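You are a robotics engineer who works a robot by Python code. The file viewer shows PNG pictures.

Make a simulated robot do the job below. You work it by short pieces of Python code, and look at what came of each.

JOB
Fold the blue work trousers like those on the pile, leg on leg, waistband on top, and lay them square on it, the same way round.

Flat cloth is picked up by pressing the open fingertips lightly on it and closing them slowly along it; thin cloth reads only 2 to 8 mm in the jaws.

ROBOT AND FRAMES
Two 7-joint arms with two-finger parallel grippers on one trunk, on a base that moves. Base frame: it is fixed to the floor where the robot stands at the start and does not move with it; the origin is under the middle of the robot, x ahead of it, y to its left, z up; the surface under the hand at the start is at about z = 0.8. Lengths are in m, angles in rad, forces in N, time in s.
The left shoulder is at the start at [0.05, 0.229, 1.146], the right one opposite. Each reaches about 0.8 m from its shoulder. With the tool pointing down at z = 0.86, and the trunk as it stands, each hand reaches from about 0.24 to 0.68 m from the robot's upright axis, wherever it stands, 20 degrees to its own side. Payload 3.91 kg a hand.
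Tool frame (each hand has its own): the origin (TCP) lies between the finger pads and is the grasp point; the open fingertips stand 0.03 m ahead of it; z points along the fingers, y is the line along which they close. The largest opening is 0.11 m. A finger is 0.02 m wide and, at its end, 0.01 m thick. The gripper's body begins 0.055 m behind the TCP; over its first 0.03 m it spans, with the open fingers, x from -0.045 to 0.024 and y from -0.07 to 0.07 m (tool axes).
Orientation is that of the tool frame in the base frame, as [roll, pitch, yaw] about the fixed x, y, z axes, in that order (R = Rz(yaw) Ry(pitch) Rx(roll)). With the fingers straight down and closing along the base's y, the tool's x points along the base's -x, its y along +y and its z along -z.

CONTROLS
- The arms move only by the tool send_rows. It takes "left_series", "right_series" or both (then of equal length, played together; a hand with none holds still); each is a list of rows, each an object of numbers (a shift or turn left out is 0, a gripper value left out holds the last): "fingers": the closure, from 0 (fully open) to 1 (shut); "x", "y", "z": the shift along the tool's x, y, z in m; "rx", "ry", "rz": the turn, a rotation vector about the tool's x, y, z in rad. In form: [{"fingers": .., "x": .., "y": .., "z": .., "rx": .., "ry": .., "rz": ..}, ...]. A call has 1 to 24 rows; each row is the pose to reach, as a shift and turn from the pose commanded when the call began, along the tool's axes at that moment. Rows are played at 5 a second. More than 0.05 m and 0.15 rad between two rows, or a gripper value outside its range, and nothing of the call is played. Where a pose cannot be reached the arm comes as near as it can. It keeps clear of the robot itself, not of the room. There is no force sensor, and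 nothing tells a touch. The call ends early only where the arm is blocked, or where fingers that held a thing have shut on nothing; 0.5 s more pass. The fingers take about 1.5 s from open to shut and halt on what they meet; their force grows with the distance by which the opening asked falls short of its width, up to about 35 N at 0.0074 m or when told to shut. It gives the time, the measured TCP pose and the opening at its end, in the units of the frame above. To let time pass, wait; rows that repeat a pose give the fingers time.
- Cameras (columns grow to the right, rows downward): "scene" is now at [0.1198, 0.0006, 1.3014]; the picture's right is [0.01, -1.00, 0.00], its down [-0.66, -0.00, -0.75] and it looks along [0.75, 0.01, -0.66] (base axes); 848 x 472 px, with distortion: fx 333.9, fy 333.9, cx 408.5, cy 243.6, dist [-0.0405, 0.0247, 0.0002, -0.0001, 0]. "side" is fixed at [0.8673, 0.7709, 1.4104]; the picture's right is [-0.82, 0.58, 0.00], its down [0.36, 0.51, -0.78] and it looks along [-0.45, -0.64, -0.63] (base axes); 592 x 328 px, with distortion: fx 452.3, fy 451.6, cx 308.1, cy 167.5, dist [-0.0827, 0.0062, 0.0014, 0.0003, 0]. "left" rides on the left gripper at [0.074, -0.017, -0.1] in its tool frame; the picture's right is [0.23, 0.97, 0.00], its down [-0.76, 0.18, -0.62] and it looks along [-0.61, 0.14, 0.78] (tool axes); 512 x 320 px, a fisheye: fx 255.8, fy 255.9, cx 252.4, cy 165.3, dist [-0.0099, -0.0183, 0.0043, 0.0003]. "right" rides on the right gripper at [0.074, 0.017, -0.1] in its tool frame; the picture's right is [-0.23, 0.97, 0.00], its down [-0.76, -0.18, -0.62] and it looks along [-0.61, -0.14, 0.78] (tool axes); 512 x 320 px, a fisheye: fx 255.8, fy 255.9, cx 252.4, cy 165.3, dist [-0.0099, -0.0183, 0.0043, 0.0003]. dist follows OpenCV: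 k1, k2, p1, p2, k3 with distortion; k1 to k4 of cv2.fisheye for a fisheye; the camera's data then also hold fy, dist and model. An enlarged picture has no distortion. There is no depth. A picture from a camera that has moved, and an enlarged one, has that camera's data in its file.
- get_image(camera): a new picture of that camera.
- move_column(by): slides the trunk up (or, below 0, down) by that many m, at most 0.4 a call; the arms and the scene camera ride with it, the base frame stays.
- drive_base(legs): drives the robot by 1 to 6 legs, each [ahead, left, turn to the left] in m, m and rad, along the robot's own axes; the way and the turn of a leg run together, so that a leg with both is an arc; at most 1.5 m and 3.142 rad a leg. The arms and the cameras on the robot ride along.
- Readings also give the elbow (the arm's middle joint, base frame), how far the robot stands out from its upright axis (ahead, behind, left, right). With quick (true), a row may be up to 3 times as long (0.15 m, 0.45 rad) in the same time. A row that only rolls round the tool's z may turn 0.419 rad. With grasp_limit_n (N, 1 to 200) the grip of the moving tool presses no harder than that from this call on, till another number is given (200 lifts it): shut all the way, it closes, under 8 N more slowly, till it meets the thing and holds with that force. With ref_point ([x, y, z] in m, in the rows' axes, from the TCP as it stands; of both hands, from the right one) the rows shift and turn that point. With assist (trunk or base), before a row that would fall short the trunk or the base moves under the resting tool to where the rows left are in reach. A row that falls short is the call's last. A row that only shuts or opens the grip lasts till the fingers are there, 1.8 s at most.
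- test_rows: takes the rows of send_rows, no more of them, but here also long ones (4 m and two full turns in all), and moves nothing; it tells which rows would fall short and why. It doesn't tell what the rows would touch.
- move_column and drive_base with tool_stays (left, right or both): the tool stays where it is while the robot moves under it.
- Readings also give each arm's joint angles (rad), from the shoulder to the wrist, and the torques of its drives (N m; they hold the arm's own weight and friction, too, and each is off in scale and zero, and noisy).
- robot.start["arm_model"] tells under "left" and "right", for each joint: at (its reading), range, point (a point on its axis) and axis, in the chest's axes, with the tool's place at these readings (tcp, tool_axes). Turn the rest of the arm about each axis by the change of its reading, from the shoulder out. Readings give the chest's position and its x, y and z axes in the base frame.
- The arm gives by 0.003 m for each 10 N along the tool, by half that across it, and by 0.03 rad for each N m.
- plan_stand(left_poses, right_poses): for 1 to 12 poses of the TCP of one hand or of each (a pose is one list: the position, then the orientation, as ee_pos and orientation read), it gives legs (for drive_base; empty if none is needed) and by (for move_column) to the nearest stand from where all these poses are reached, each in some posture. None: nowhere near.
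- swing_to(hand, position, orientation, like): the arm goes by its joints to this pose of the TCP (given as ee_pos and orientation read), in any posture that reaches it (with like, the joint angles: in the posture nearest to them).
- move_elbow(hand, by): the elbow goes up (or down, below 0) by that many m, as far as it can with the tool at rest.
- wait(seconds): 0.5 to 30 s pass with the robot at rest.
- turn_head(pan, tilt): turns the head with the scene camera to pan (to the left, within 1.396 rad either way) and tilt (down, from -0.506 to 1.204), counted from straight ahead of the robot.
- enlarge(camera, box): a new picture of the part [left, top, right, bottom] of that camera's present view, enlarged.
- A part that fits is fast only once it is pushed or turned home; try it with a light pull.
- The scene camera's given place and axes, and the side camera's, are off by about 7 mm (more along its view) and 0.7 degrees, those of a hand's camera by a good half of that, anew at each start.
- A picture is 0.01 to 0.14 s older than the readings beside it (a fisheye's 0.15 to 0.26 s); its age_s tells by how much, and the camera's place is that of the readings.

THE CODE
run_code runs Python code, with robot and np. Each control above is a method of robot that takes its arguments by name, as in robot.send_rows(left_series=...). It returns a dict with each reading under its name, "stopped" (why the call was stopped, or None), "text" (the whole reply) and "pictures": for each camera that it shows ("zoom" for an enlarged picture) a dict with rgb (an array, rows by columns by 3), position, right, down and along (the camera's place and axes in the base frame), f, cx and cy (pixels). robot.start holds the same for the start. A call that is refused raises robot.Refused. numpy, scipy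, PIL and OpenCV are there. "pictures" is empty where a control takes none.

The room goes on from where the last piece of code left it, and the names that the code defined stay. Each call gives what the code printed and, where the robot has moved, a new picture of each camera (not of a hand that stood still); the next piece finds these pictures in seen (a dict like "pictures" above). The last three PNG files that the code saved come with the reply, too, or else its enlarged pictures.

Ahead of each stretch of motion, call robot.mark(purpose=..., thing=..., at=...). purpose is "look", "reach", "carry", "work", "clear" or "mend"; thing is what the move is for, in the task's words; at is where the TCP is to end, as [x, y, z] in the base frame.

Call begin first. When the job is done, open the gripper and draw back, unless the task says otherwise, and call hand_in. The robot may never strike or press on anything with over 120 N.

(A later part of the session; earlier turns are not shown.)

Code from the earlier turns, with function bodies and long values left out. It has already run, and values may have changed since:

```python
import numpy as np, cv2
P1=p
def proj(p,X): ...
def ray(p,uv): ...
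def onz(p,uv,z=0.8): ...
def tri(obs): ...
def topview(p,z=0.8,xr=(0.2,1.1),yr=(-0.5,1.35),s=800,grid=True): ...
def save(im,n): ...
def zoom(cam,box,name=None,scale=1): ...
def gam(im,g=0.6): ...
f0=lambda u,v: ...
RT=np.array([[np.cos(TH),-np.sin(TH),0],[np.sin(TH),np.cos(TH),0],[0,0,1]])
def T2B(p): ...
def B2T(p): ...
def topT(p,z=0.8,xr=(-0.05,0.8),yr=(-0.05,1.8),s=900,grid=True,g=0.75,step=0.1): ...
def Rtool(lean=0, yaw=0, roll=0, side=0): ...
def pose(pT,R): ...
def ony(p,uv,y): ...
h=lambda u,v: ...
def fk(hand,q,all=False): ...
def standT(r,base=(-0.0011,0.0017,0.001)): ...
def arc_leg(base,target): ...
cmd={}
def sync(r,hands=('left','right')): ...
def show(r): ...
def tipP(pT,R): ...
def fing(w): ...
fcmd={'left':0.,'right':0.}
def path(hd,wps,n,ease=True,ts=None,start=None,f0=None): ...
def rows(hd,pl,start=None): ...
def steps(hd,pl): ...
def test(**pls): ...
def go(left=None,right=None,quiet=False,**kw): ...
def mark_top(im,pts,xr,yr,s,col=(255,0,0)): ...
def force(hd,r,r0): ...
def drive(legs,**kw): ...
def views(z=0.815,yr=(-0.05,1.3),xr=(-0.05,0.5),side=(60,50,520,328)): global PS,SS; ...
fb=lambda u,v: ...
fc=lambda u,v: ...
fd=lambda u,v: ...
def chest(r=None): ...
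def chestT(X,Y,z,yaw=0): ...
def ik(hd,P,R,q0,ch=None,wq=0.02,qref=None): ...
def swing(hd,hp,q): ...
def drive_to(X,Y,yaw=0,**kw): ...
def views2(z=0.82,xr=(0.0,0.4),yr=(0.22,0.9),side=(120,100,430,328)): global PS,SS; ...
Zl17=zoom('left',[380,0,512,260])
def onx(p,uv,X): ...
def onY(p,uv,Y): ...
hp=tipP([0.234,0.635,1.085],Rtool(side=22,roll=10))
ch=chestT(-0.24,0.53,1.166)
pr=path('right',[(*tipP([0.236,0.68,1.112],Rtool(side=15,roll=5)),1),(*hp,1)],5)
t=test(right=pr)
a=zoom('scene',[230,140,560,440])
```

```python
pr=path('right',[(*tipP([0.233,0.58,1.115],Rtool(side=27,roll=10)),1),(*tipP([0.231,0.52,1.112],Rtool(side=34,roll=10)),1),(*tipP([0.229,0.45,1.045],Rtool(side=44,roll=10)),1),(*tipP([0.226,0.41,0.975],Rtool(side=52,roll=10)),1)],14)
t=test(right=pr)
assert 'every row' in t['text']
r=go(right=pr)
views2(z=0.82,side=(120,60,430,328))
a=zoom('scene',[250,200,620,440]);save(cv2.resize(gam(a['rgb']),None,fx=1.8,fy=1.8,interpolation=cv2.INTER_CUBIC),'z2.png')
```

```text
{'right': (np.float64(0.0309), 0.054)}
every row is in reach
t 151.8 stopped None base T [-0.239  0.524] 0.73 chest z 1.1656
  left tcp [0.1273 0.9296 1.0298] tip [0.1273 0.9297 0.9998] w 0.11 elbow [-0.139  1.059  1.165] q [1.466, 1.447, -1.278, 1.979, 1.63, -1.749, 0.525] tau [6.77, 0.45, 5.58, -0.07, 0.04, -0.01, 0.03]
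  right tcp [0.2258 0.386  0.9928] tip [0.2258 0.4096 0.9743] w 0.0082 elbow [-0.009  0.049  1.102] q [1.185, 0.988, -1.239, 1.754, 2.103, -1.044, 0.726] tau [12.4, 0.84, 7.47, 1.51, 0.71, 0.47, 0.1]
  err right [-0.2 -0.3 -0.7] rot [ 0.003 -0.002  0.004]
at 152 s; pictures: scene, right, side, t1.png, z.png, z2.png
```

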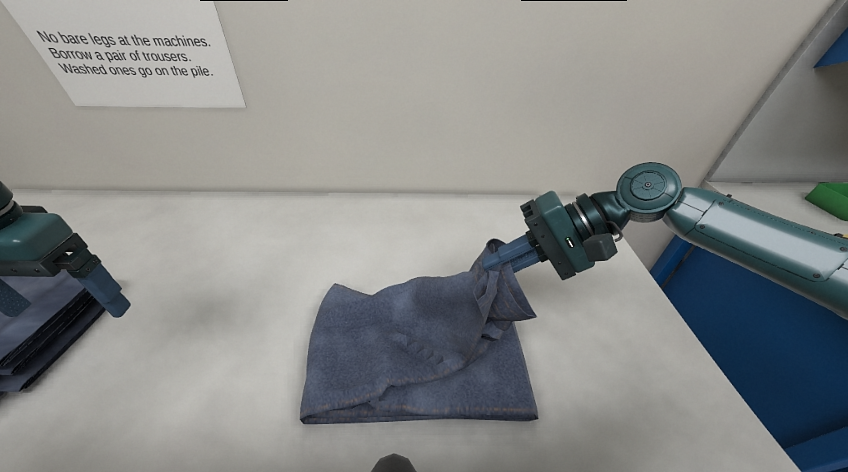

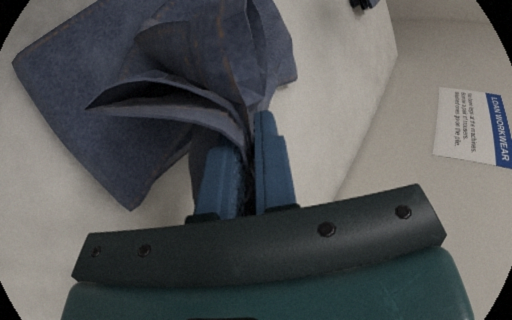

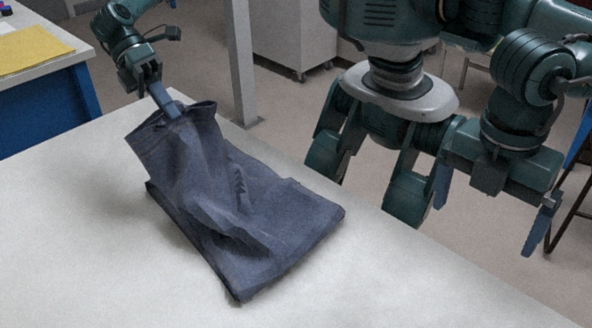

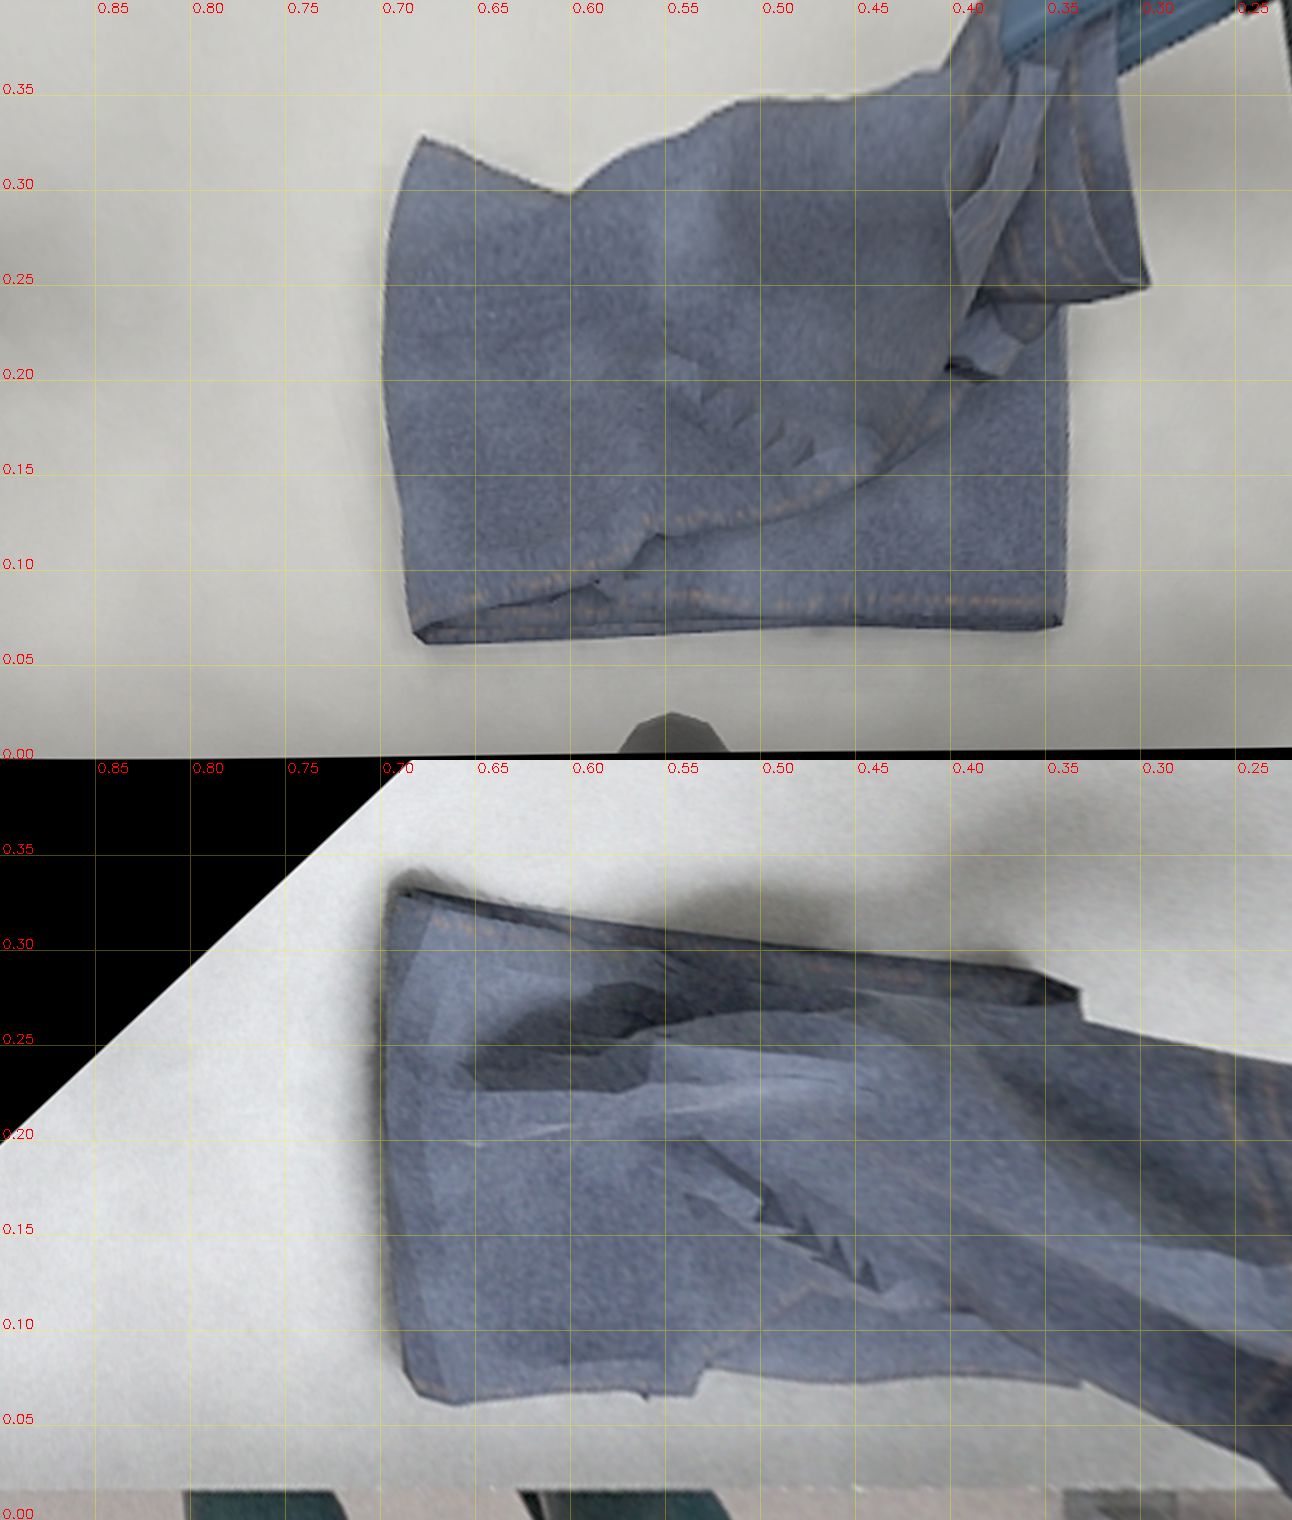

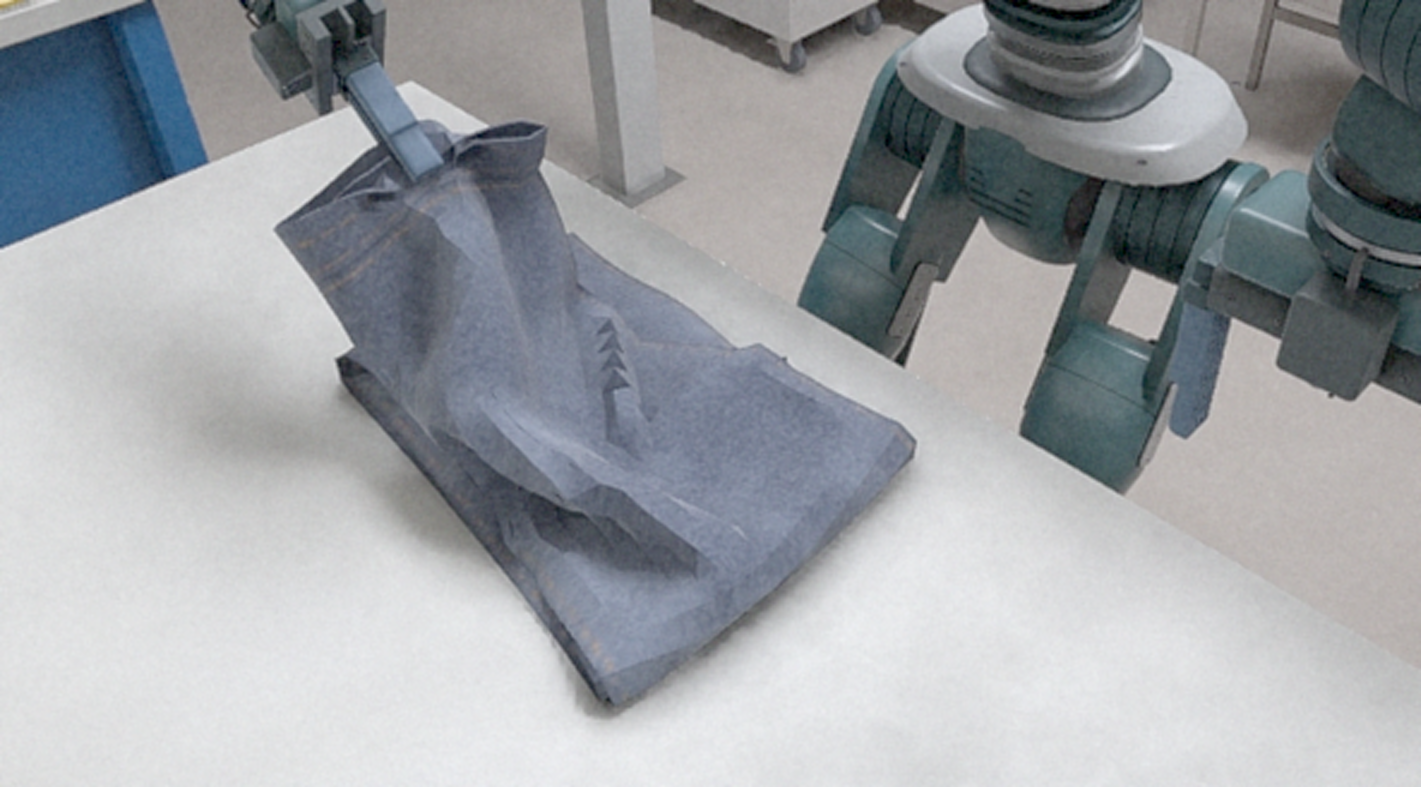

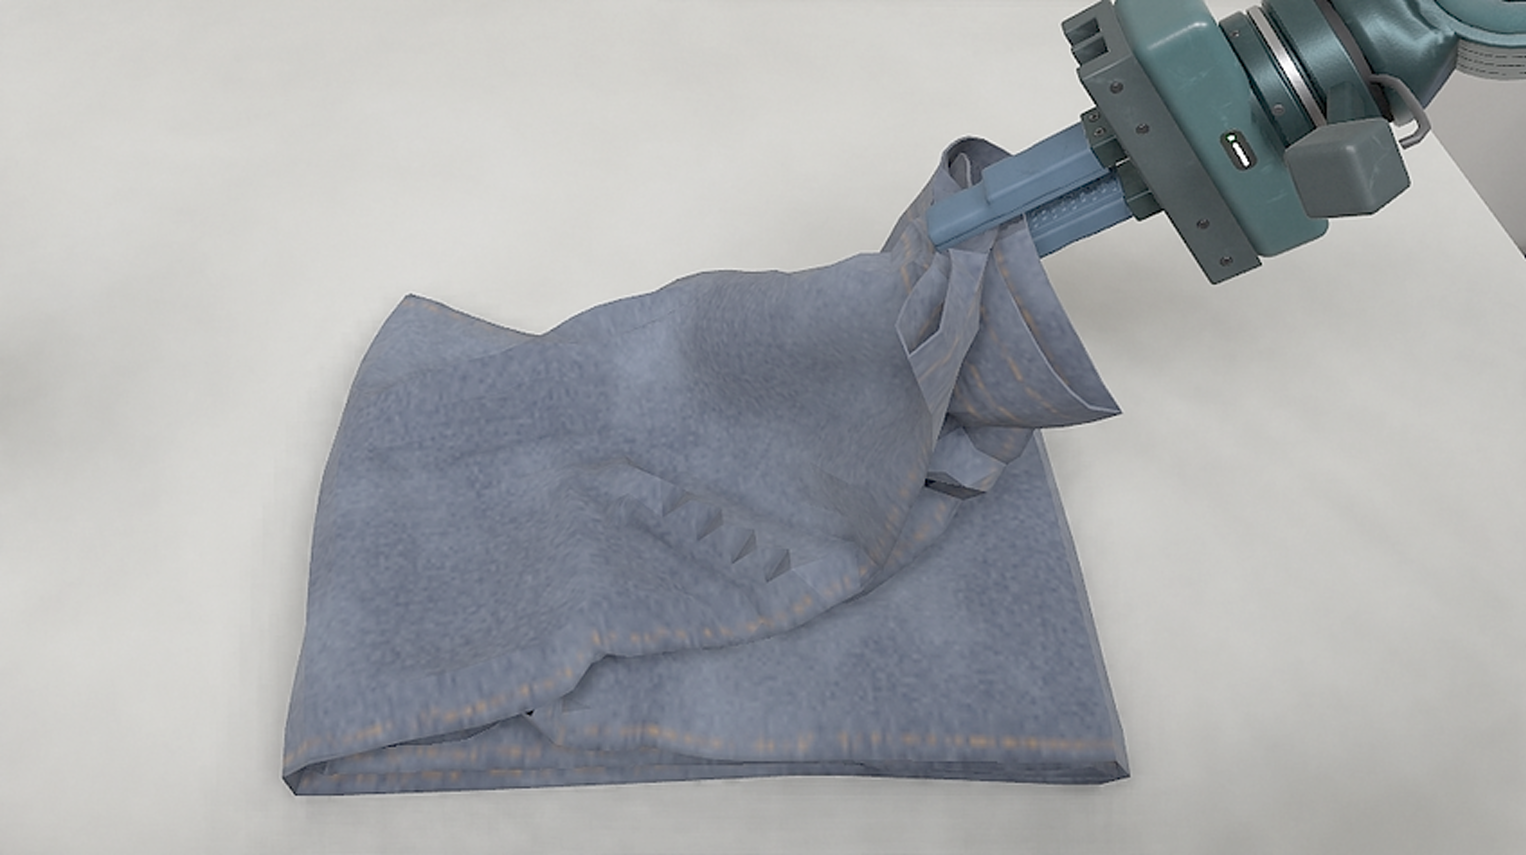

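```python
pr=path('right',[(*tipP([0.224,0.378,0.915],Rtool(side=60,roll=8)),1),(*tipP([0.228,0.366,0.868],Rtool(side=66,roll=4)),1)],9)
t=test(right=pr)
assert 'every row' in t['text']
r=go(right=pr)
views2(z=0.83,side=(100,80,400,328))
a=zoom('scene',[270,240,620,440]);save(cv2.resize(gam(a['rgb']),None,fx=1.8,fy=1.8,interpolation=cv2.INTER_CUBIC),'z2.png')
```

```text
{'right': (np.float64(0.0178), 0.041)}
every row is in reach
t 154.1 stopped None base T [-0.239  0.524] 0.73 chest z 1.167
  left tcp [0.127  0.9296 1.0299] tip [0.1271 0.9297 0.9999] w 0.11 elbow [-0.139  1.059  1.167] q [1.463, 1.449, -1.279, 1.979, 1.628, -1.745, 0.525] tau [6.73, 0.69, 5.55, -0.11, 0.02, -0.04, 0.02]
  right tcp [0.2271 0.3385 0.8805] tip [0.2271 0.3659 0.8683] w 0.0082 elbow [-0.04   0.053  1.04 ] q [0.806, 0.962, -1.131, 1.457, 2.407, -1.049, 0.012] tau [11.32, 4.67, 6.78, 2.47, 0.78, 0.03, 0.08]
  err right [-0.9 -0.1  0.3] rot [ 0.    -0.002  0.003]
at 154 s; pictures: scene, right, side, t1.png, z.png, z2.png
```

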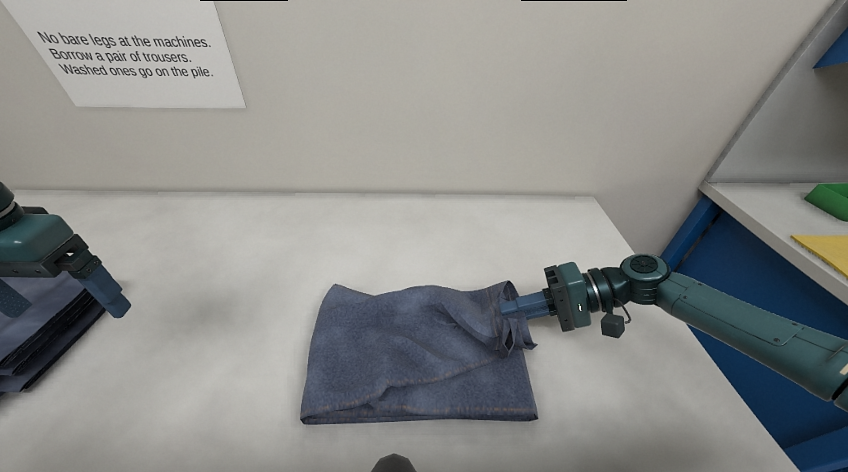

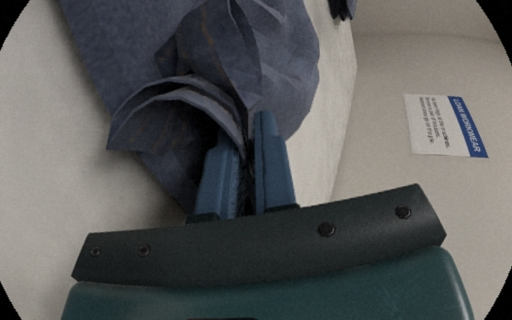

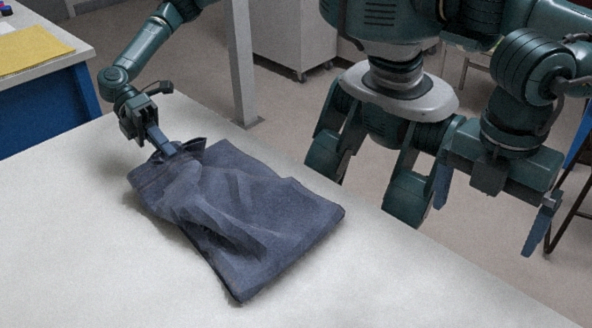

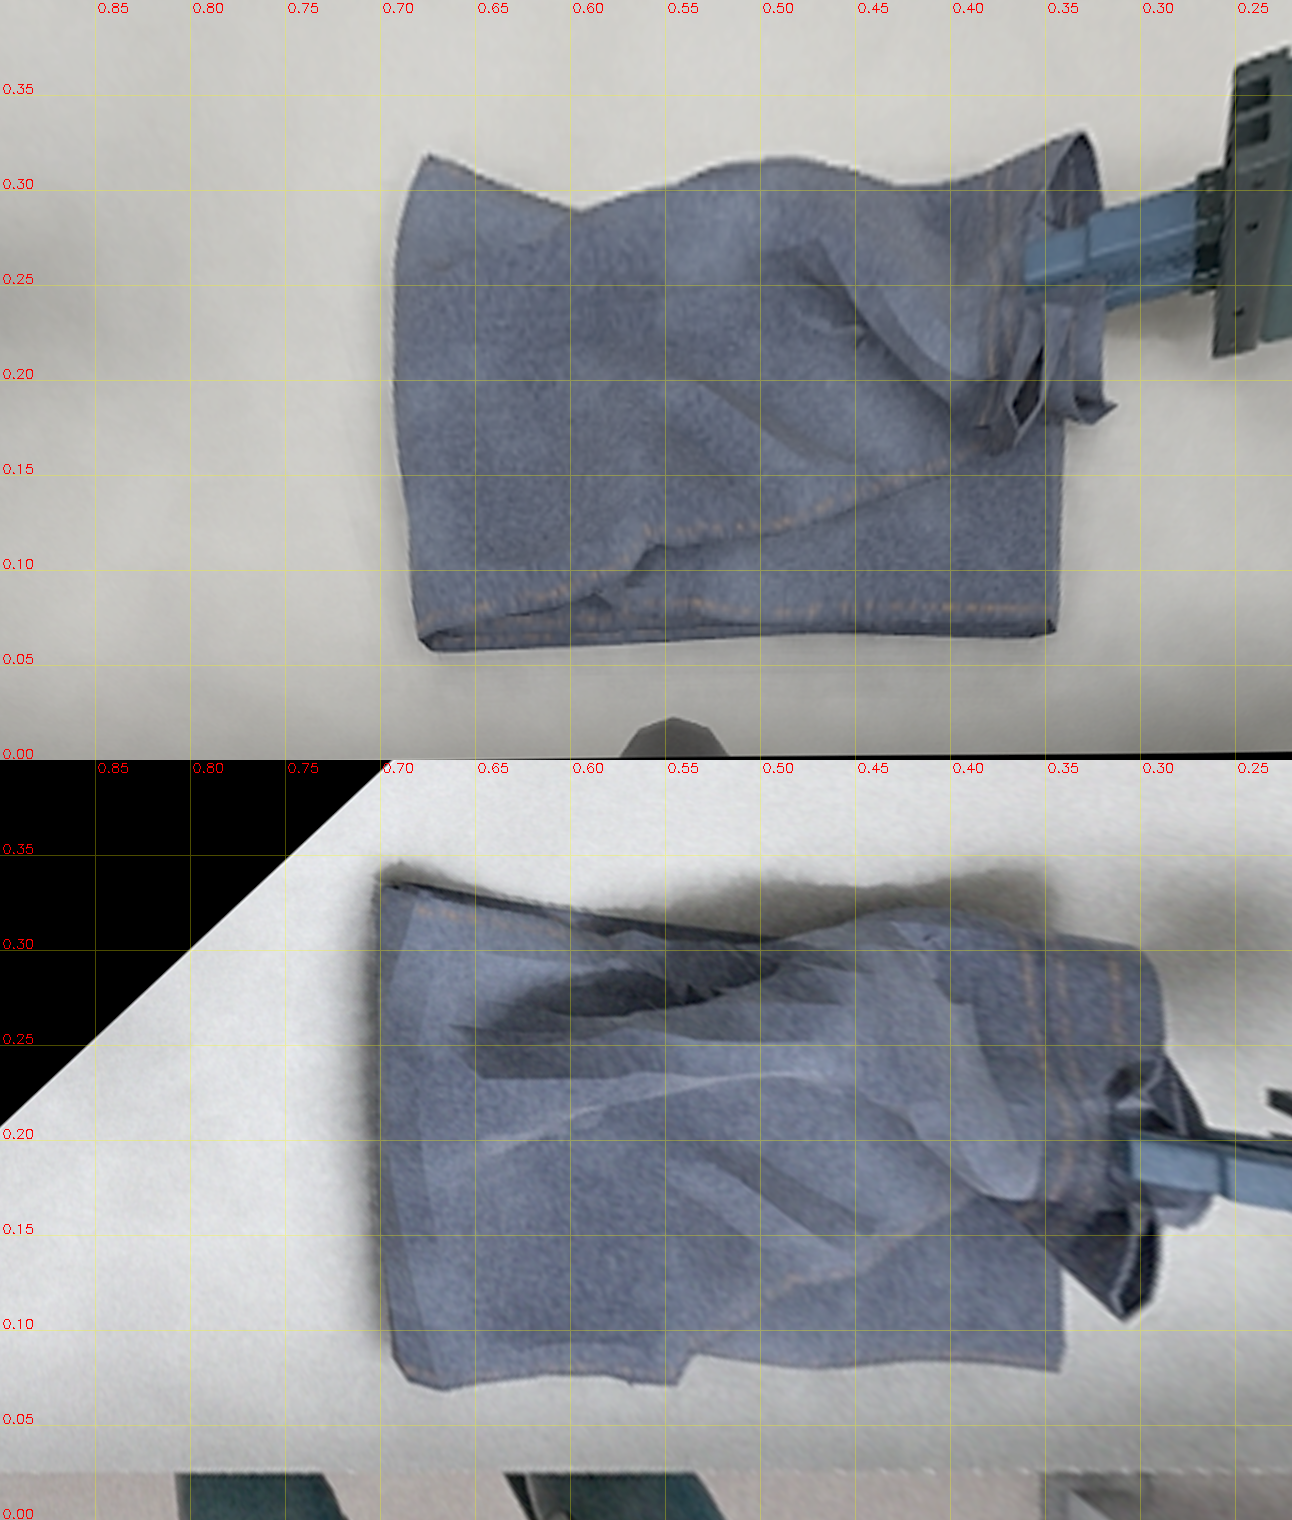

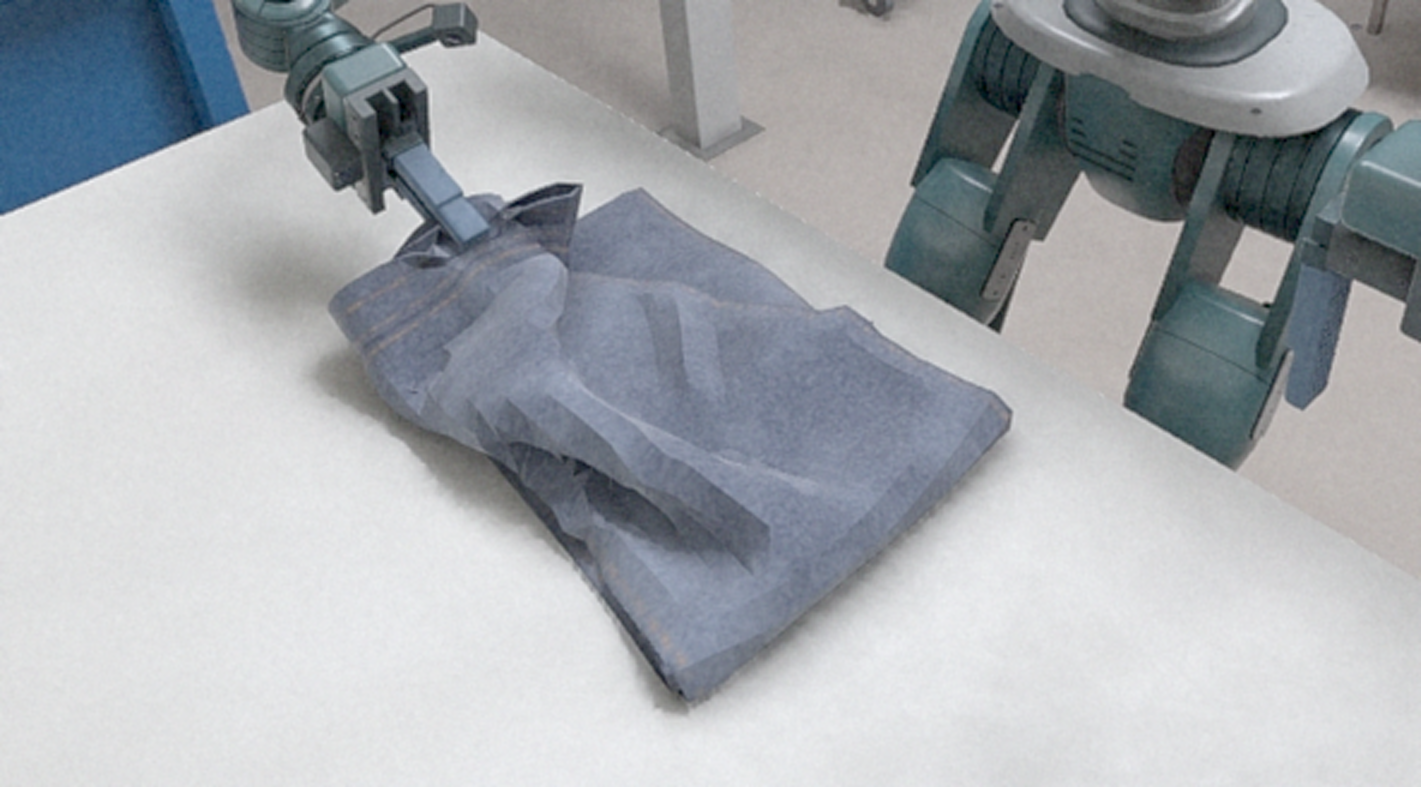

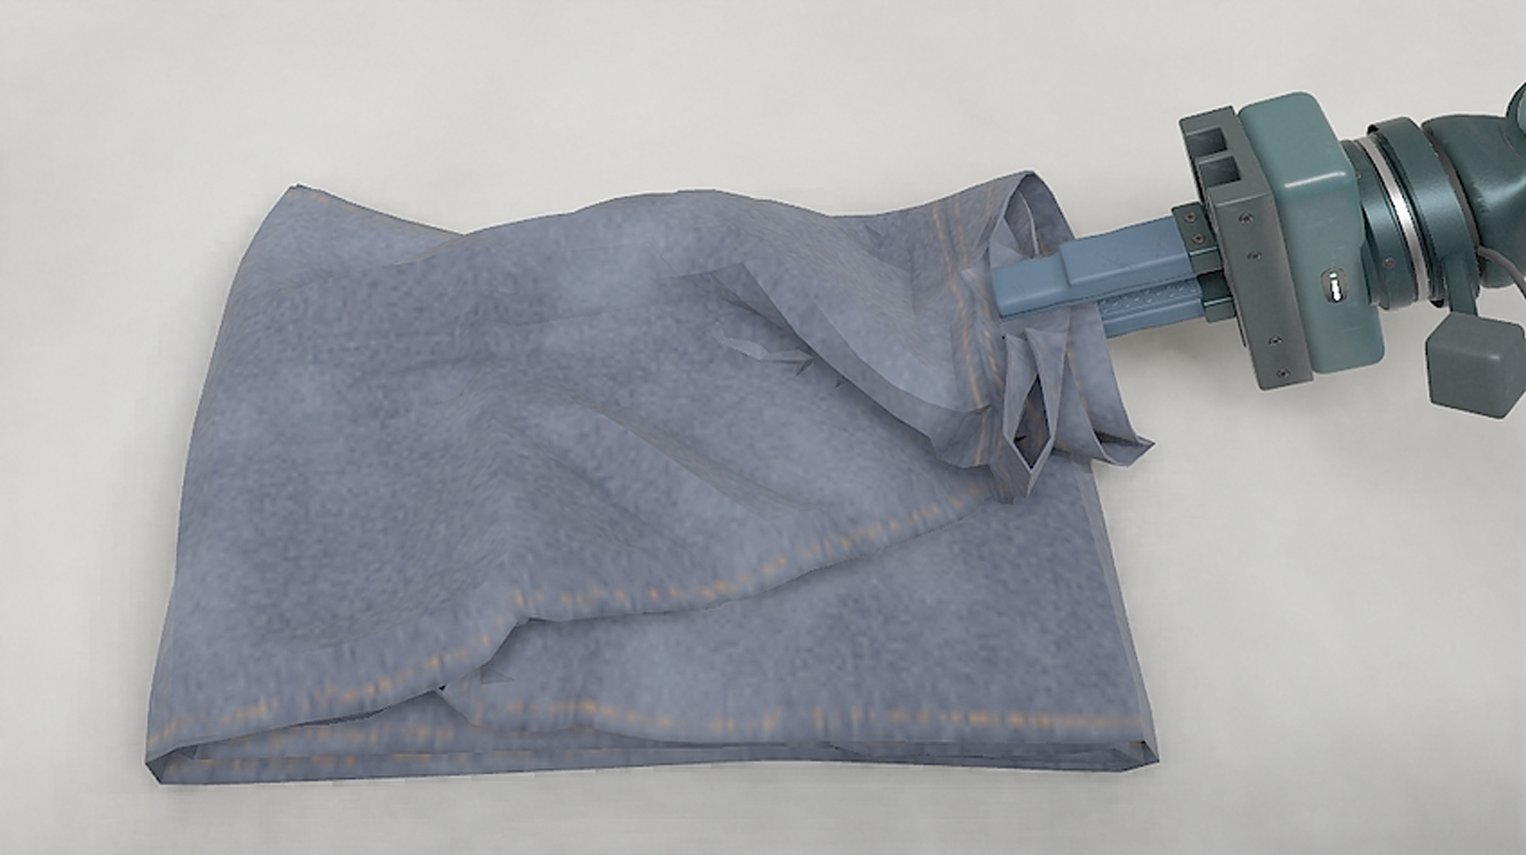

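```python
robot.mark(purpose="mend",thing="ruck in the waist part of the packet",at=list(map(float,tipP([0.228,0.36,0.865],Rtool(side=66))[0])))
pr=path('right',[(*tipP([0.229,0.42,0.945],Rtool(side=52,roll=3)),1),(*tipP([0.23,0.52,1.05],Rtool(side=30,roll=2)),1),(*tipP([0.23,0.615,1.135],Rtool(side=10,roll=0)),1)],15)
t=test(right=pr)
assert 'every row' in t['text']
r=go(right=pr)
views2(z=0.82,side=(120,50,430,328))
a=zoom('scene',[230,120,600,440]);save(cv2.resize(gam(a['rgb']),None,fx=1.8,fy=1.8,interpolation=cv2.INTER_CUBIC),'z2.png')
```

```text
{'right': (np.float64(0.0347), 0.085)}
every row is in reach
t 157.6 stopped None base T [-0.239  0.524] 0.73 chest z 1.166
  left tcp [0.1273 0.9294 1.0299] tip [0.1274 0.9296 0.9999] w 0.11 elbow [-0.139  1.059  1.166] q [1.464, 1.447, -1.278, 1.979, 1.628, -1.749, 0.525] tau [6.74, 0.79, 5.71, -0.32, 0.06, 0.0, -0.02]
  right tcp [0.23   0.6092 1.1645] tip [0.2299 0.6145 1.135 ] w 0.008 elbow [0.105 0.315 1.268] q [1.897, 0.009, -1.428, 1.129, 1.883, -1.672, 1.201] tau [15.92, 1.76, 7.12, -1.19, 0.14, 0.29, -0.03]
  err right [ 0.  -0.6 -0. ] rot [-0.004  0.003 -0.001]
at 160 s; pictures: scene, right, side, t1.png, z.png, z2.png
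```

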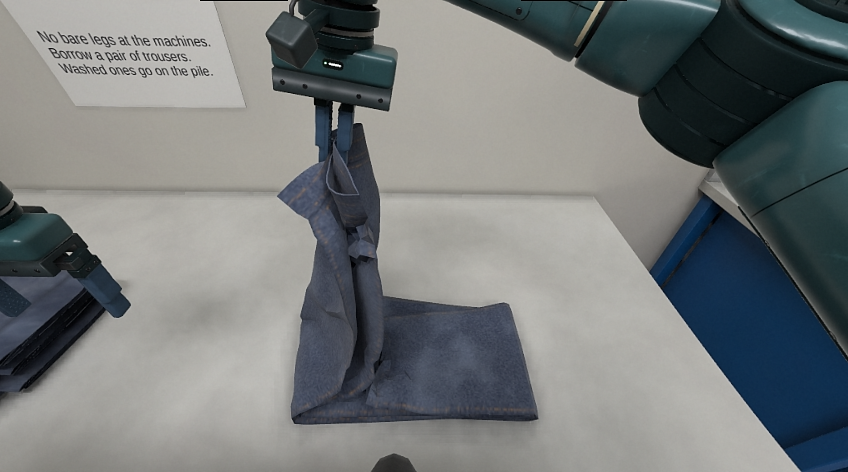

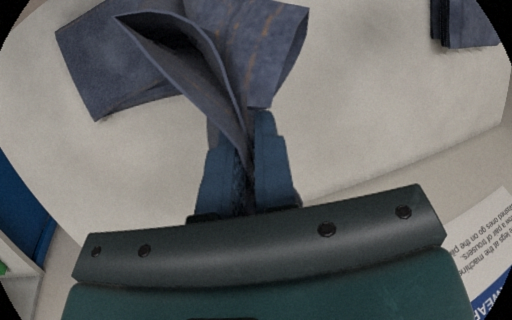

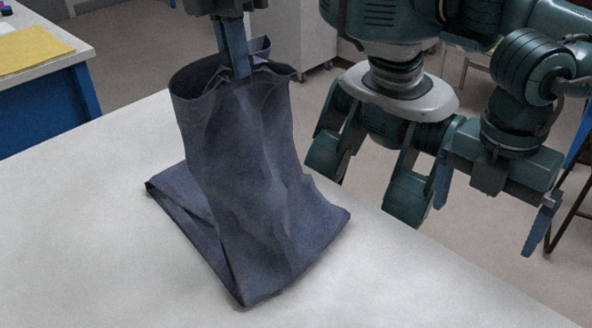

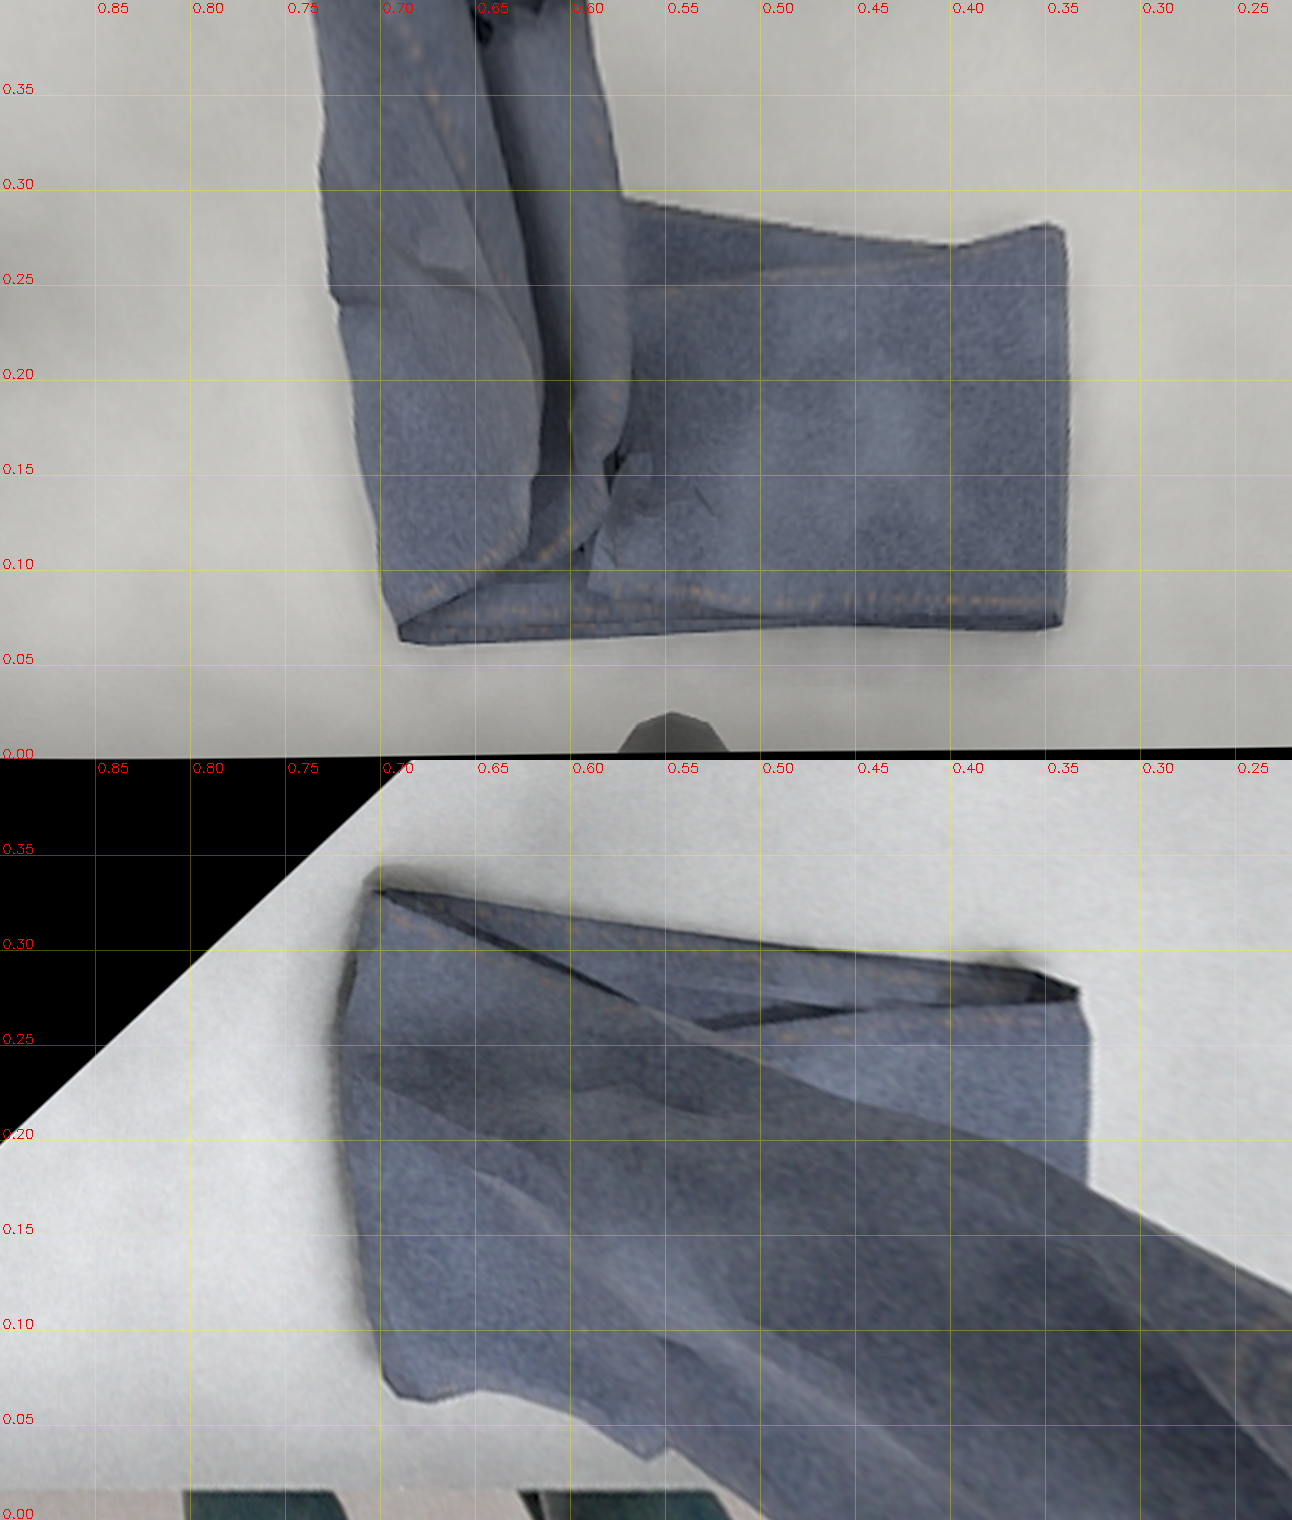

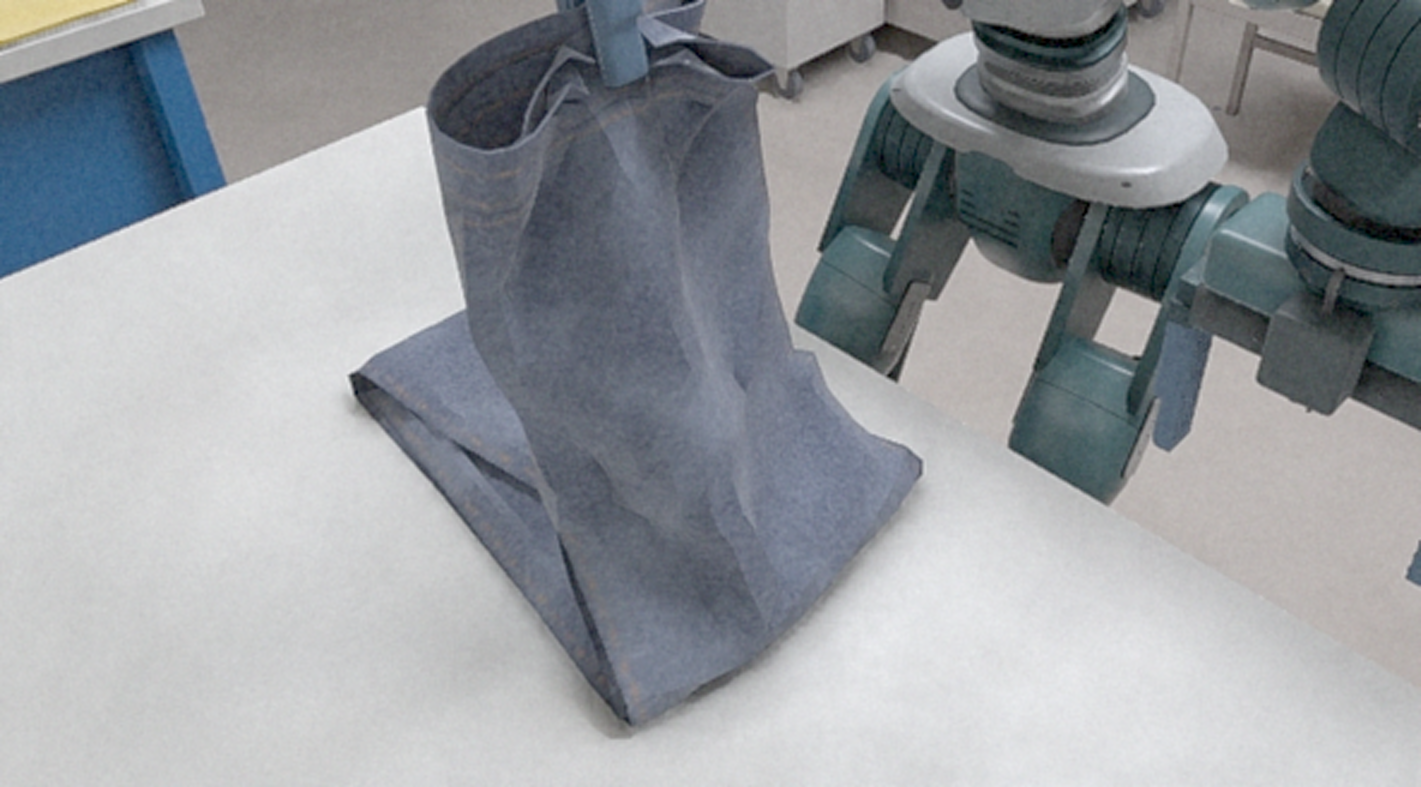

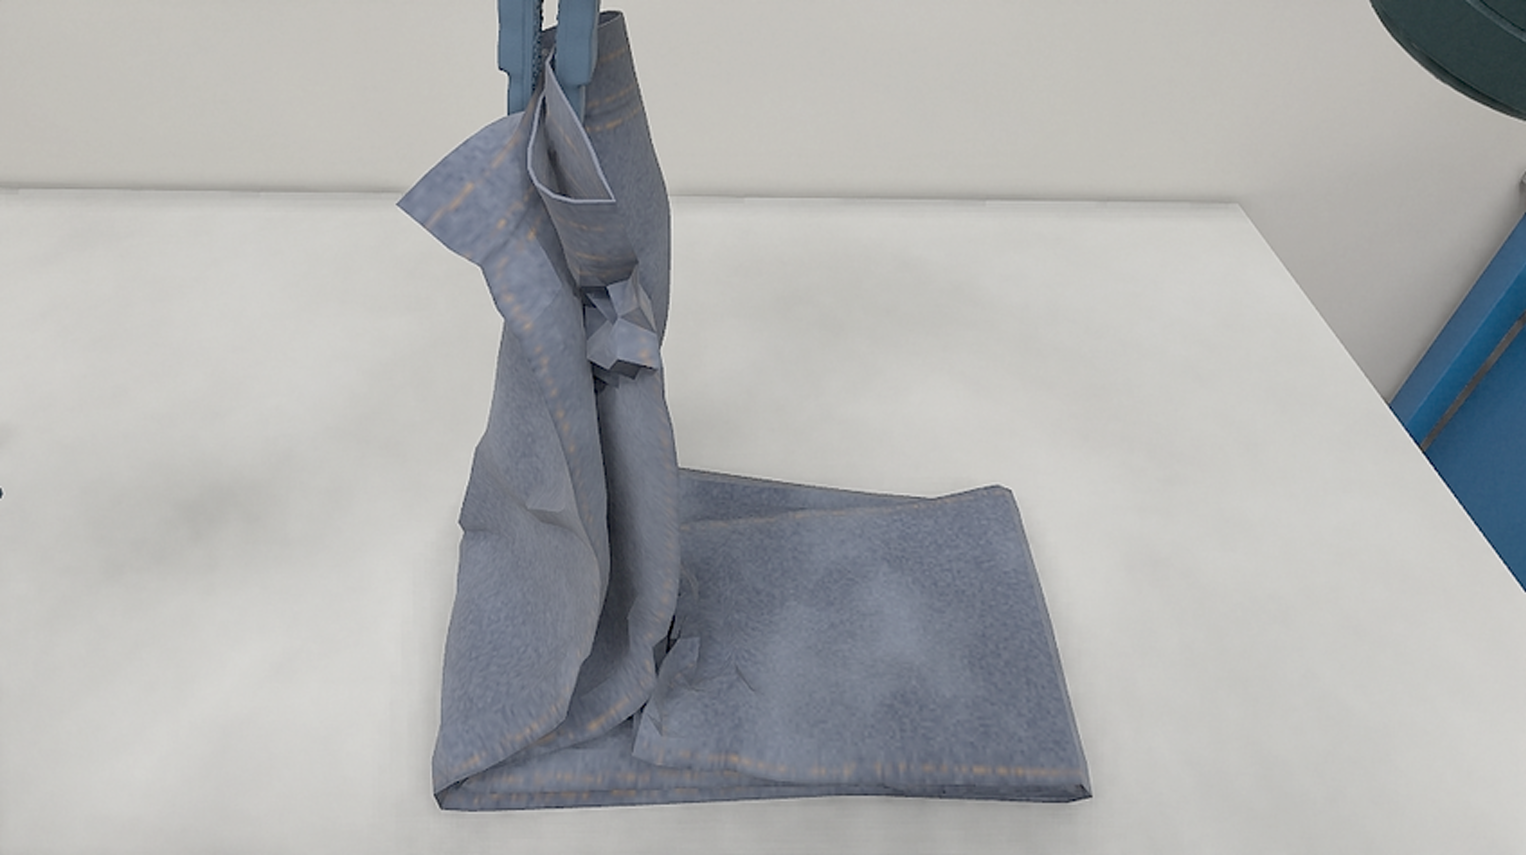

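```python
import inspect
print(cmd, fcmd)
p=robot.get_image(camera='scene')['pictures']['scene']; 
q=robot.get_image(camera='side')['pictures']['side']
from PIL import Image
Image.fromarray(p['rgb']).save('a.png'); Image.fromarray(q['rgb']).resize((1184,656)).save('b.png')
```

```text
{'left': (array([0.472 , 0.5734, 1.0297]), Rotation.from_matrix(array([[-0.97893821, -0.20415308,  0.00122444],
                            [-0.20414696,  0.97893238,  0.00392528],
                            [-0.002     ,  0.00359264, -0.99999155]]))), 'right': (array([0.63756347, 0.2807619 , 1.16454423]), Rotation.from_matrix(array([[-0.97922281, -0.1997065 , -0.03521364],
                            [-0.2027873 ,  0.96434622,  0.17004026],
                            [ 0.        ,  0.17364818, -0.98480775]])))} {'left': 0.0, 'right': 1.0}
at 160 s; pictures: a.png, b.png
```

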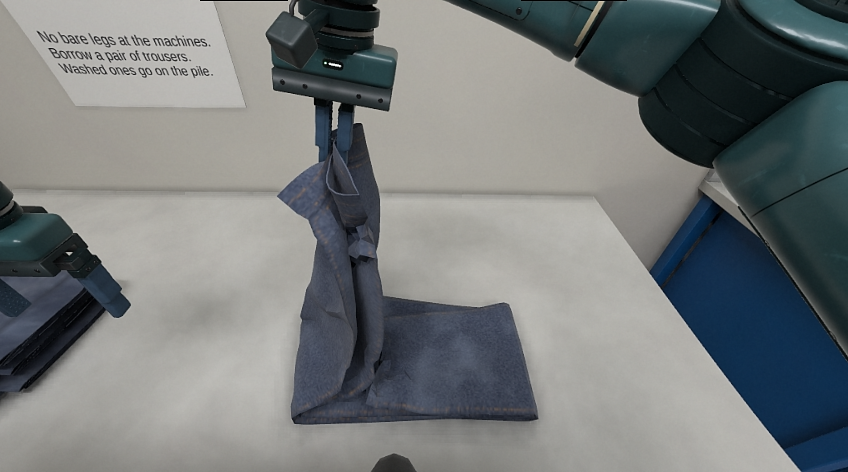

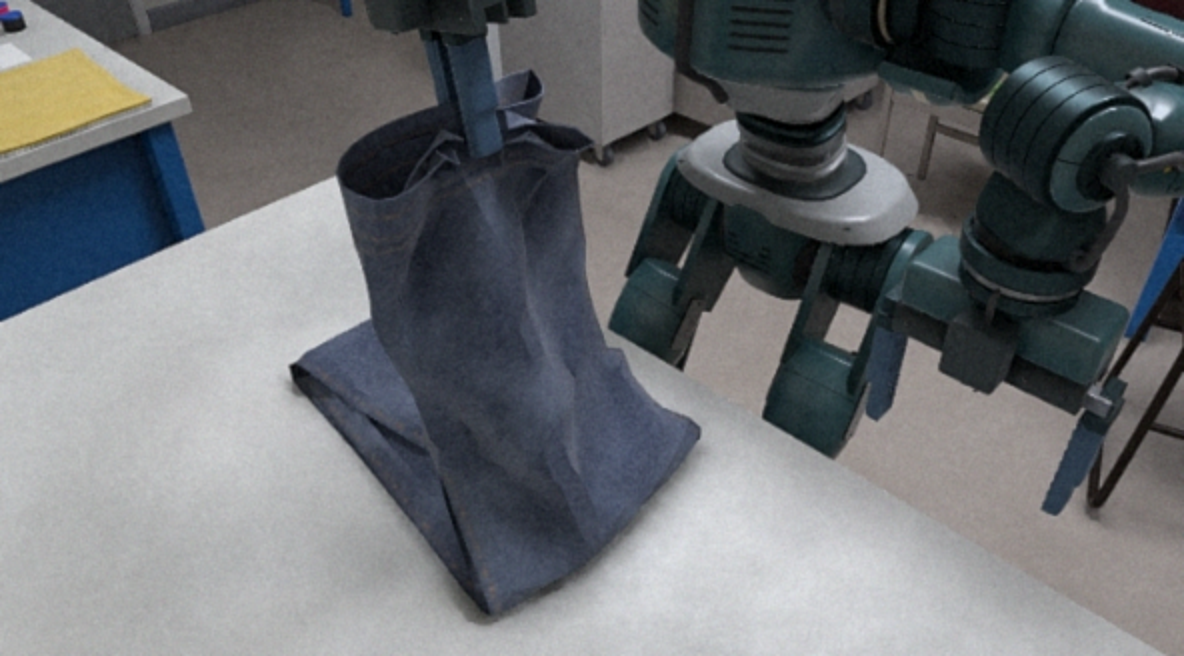

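```python
robot.mark(purpose='work',thing='waist third of the blue work trousers, folded over the legs',at=list(map(float,tipP([0.228,0.36,0.865],Rtool(side=66,roll=5))[0])))
w=[tipP([0.23,0.555,1.055],Rtool(side=25))+(None,),tipP([0.229,0.485,0.985],Rtool(side=40))+(None,),tipP([0.228,0.43,0.93],Rtool(side=53,roll=2))+(None,)]
pl=path('right',w,13)
t=test(right=pl)
if 'every row' in t['text']:
    r=go(right=pl)
    views2(z=0.83,yr=(0.22,0.9),side=(120,60,430,328))
```

```text
{'right': (np.float64(0.0301), 0.074)}
every row is in reach
t 163.3 stopped None base T [-0.239  0.524] 0.73 chest z 1.1663
  left tcp [0.1272 0.9296 1.0298] tip [0.1272 0.9297 0.9998] w 0.11 elbow [-0.139  1.059  1.166] q [1.464, 1.449, -1.278, 1.979, 1.628, -1.747, 0.525] tau [6.83, 0.27, 5.51, -0.21, 0.02, -0.02, 0.04]
  right tcp [0.2281 0.4053 0.9481] tip [0.228  0.4292 0.93  ] w 0.0078 elbow [-0.003  0.062  1.079] q [1.093, 0.922, -1.255, 1.709, 2.065, -0.97, 0.525] tau [12.62, 1.69, 7.66, 2.08, 0.7, 0.38, 0.12]
  err right [ 0.1 -0.8  0. ] rot [0.002 0.004 0.003]
at 164 s; pictures: scene, right, side, t1.png, z.png
```

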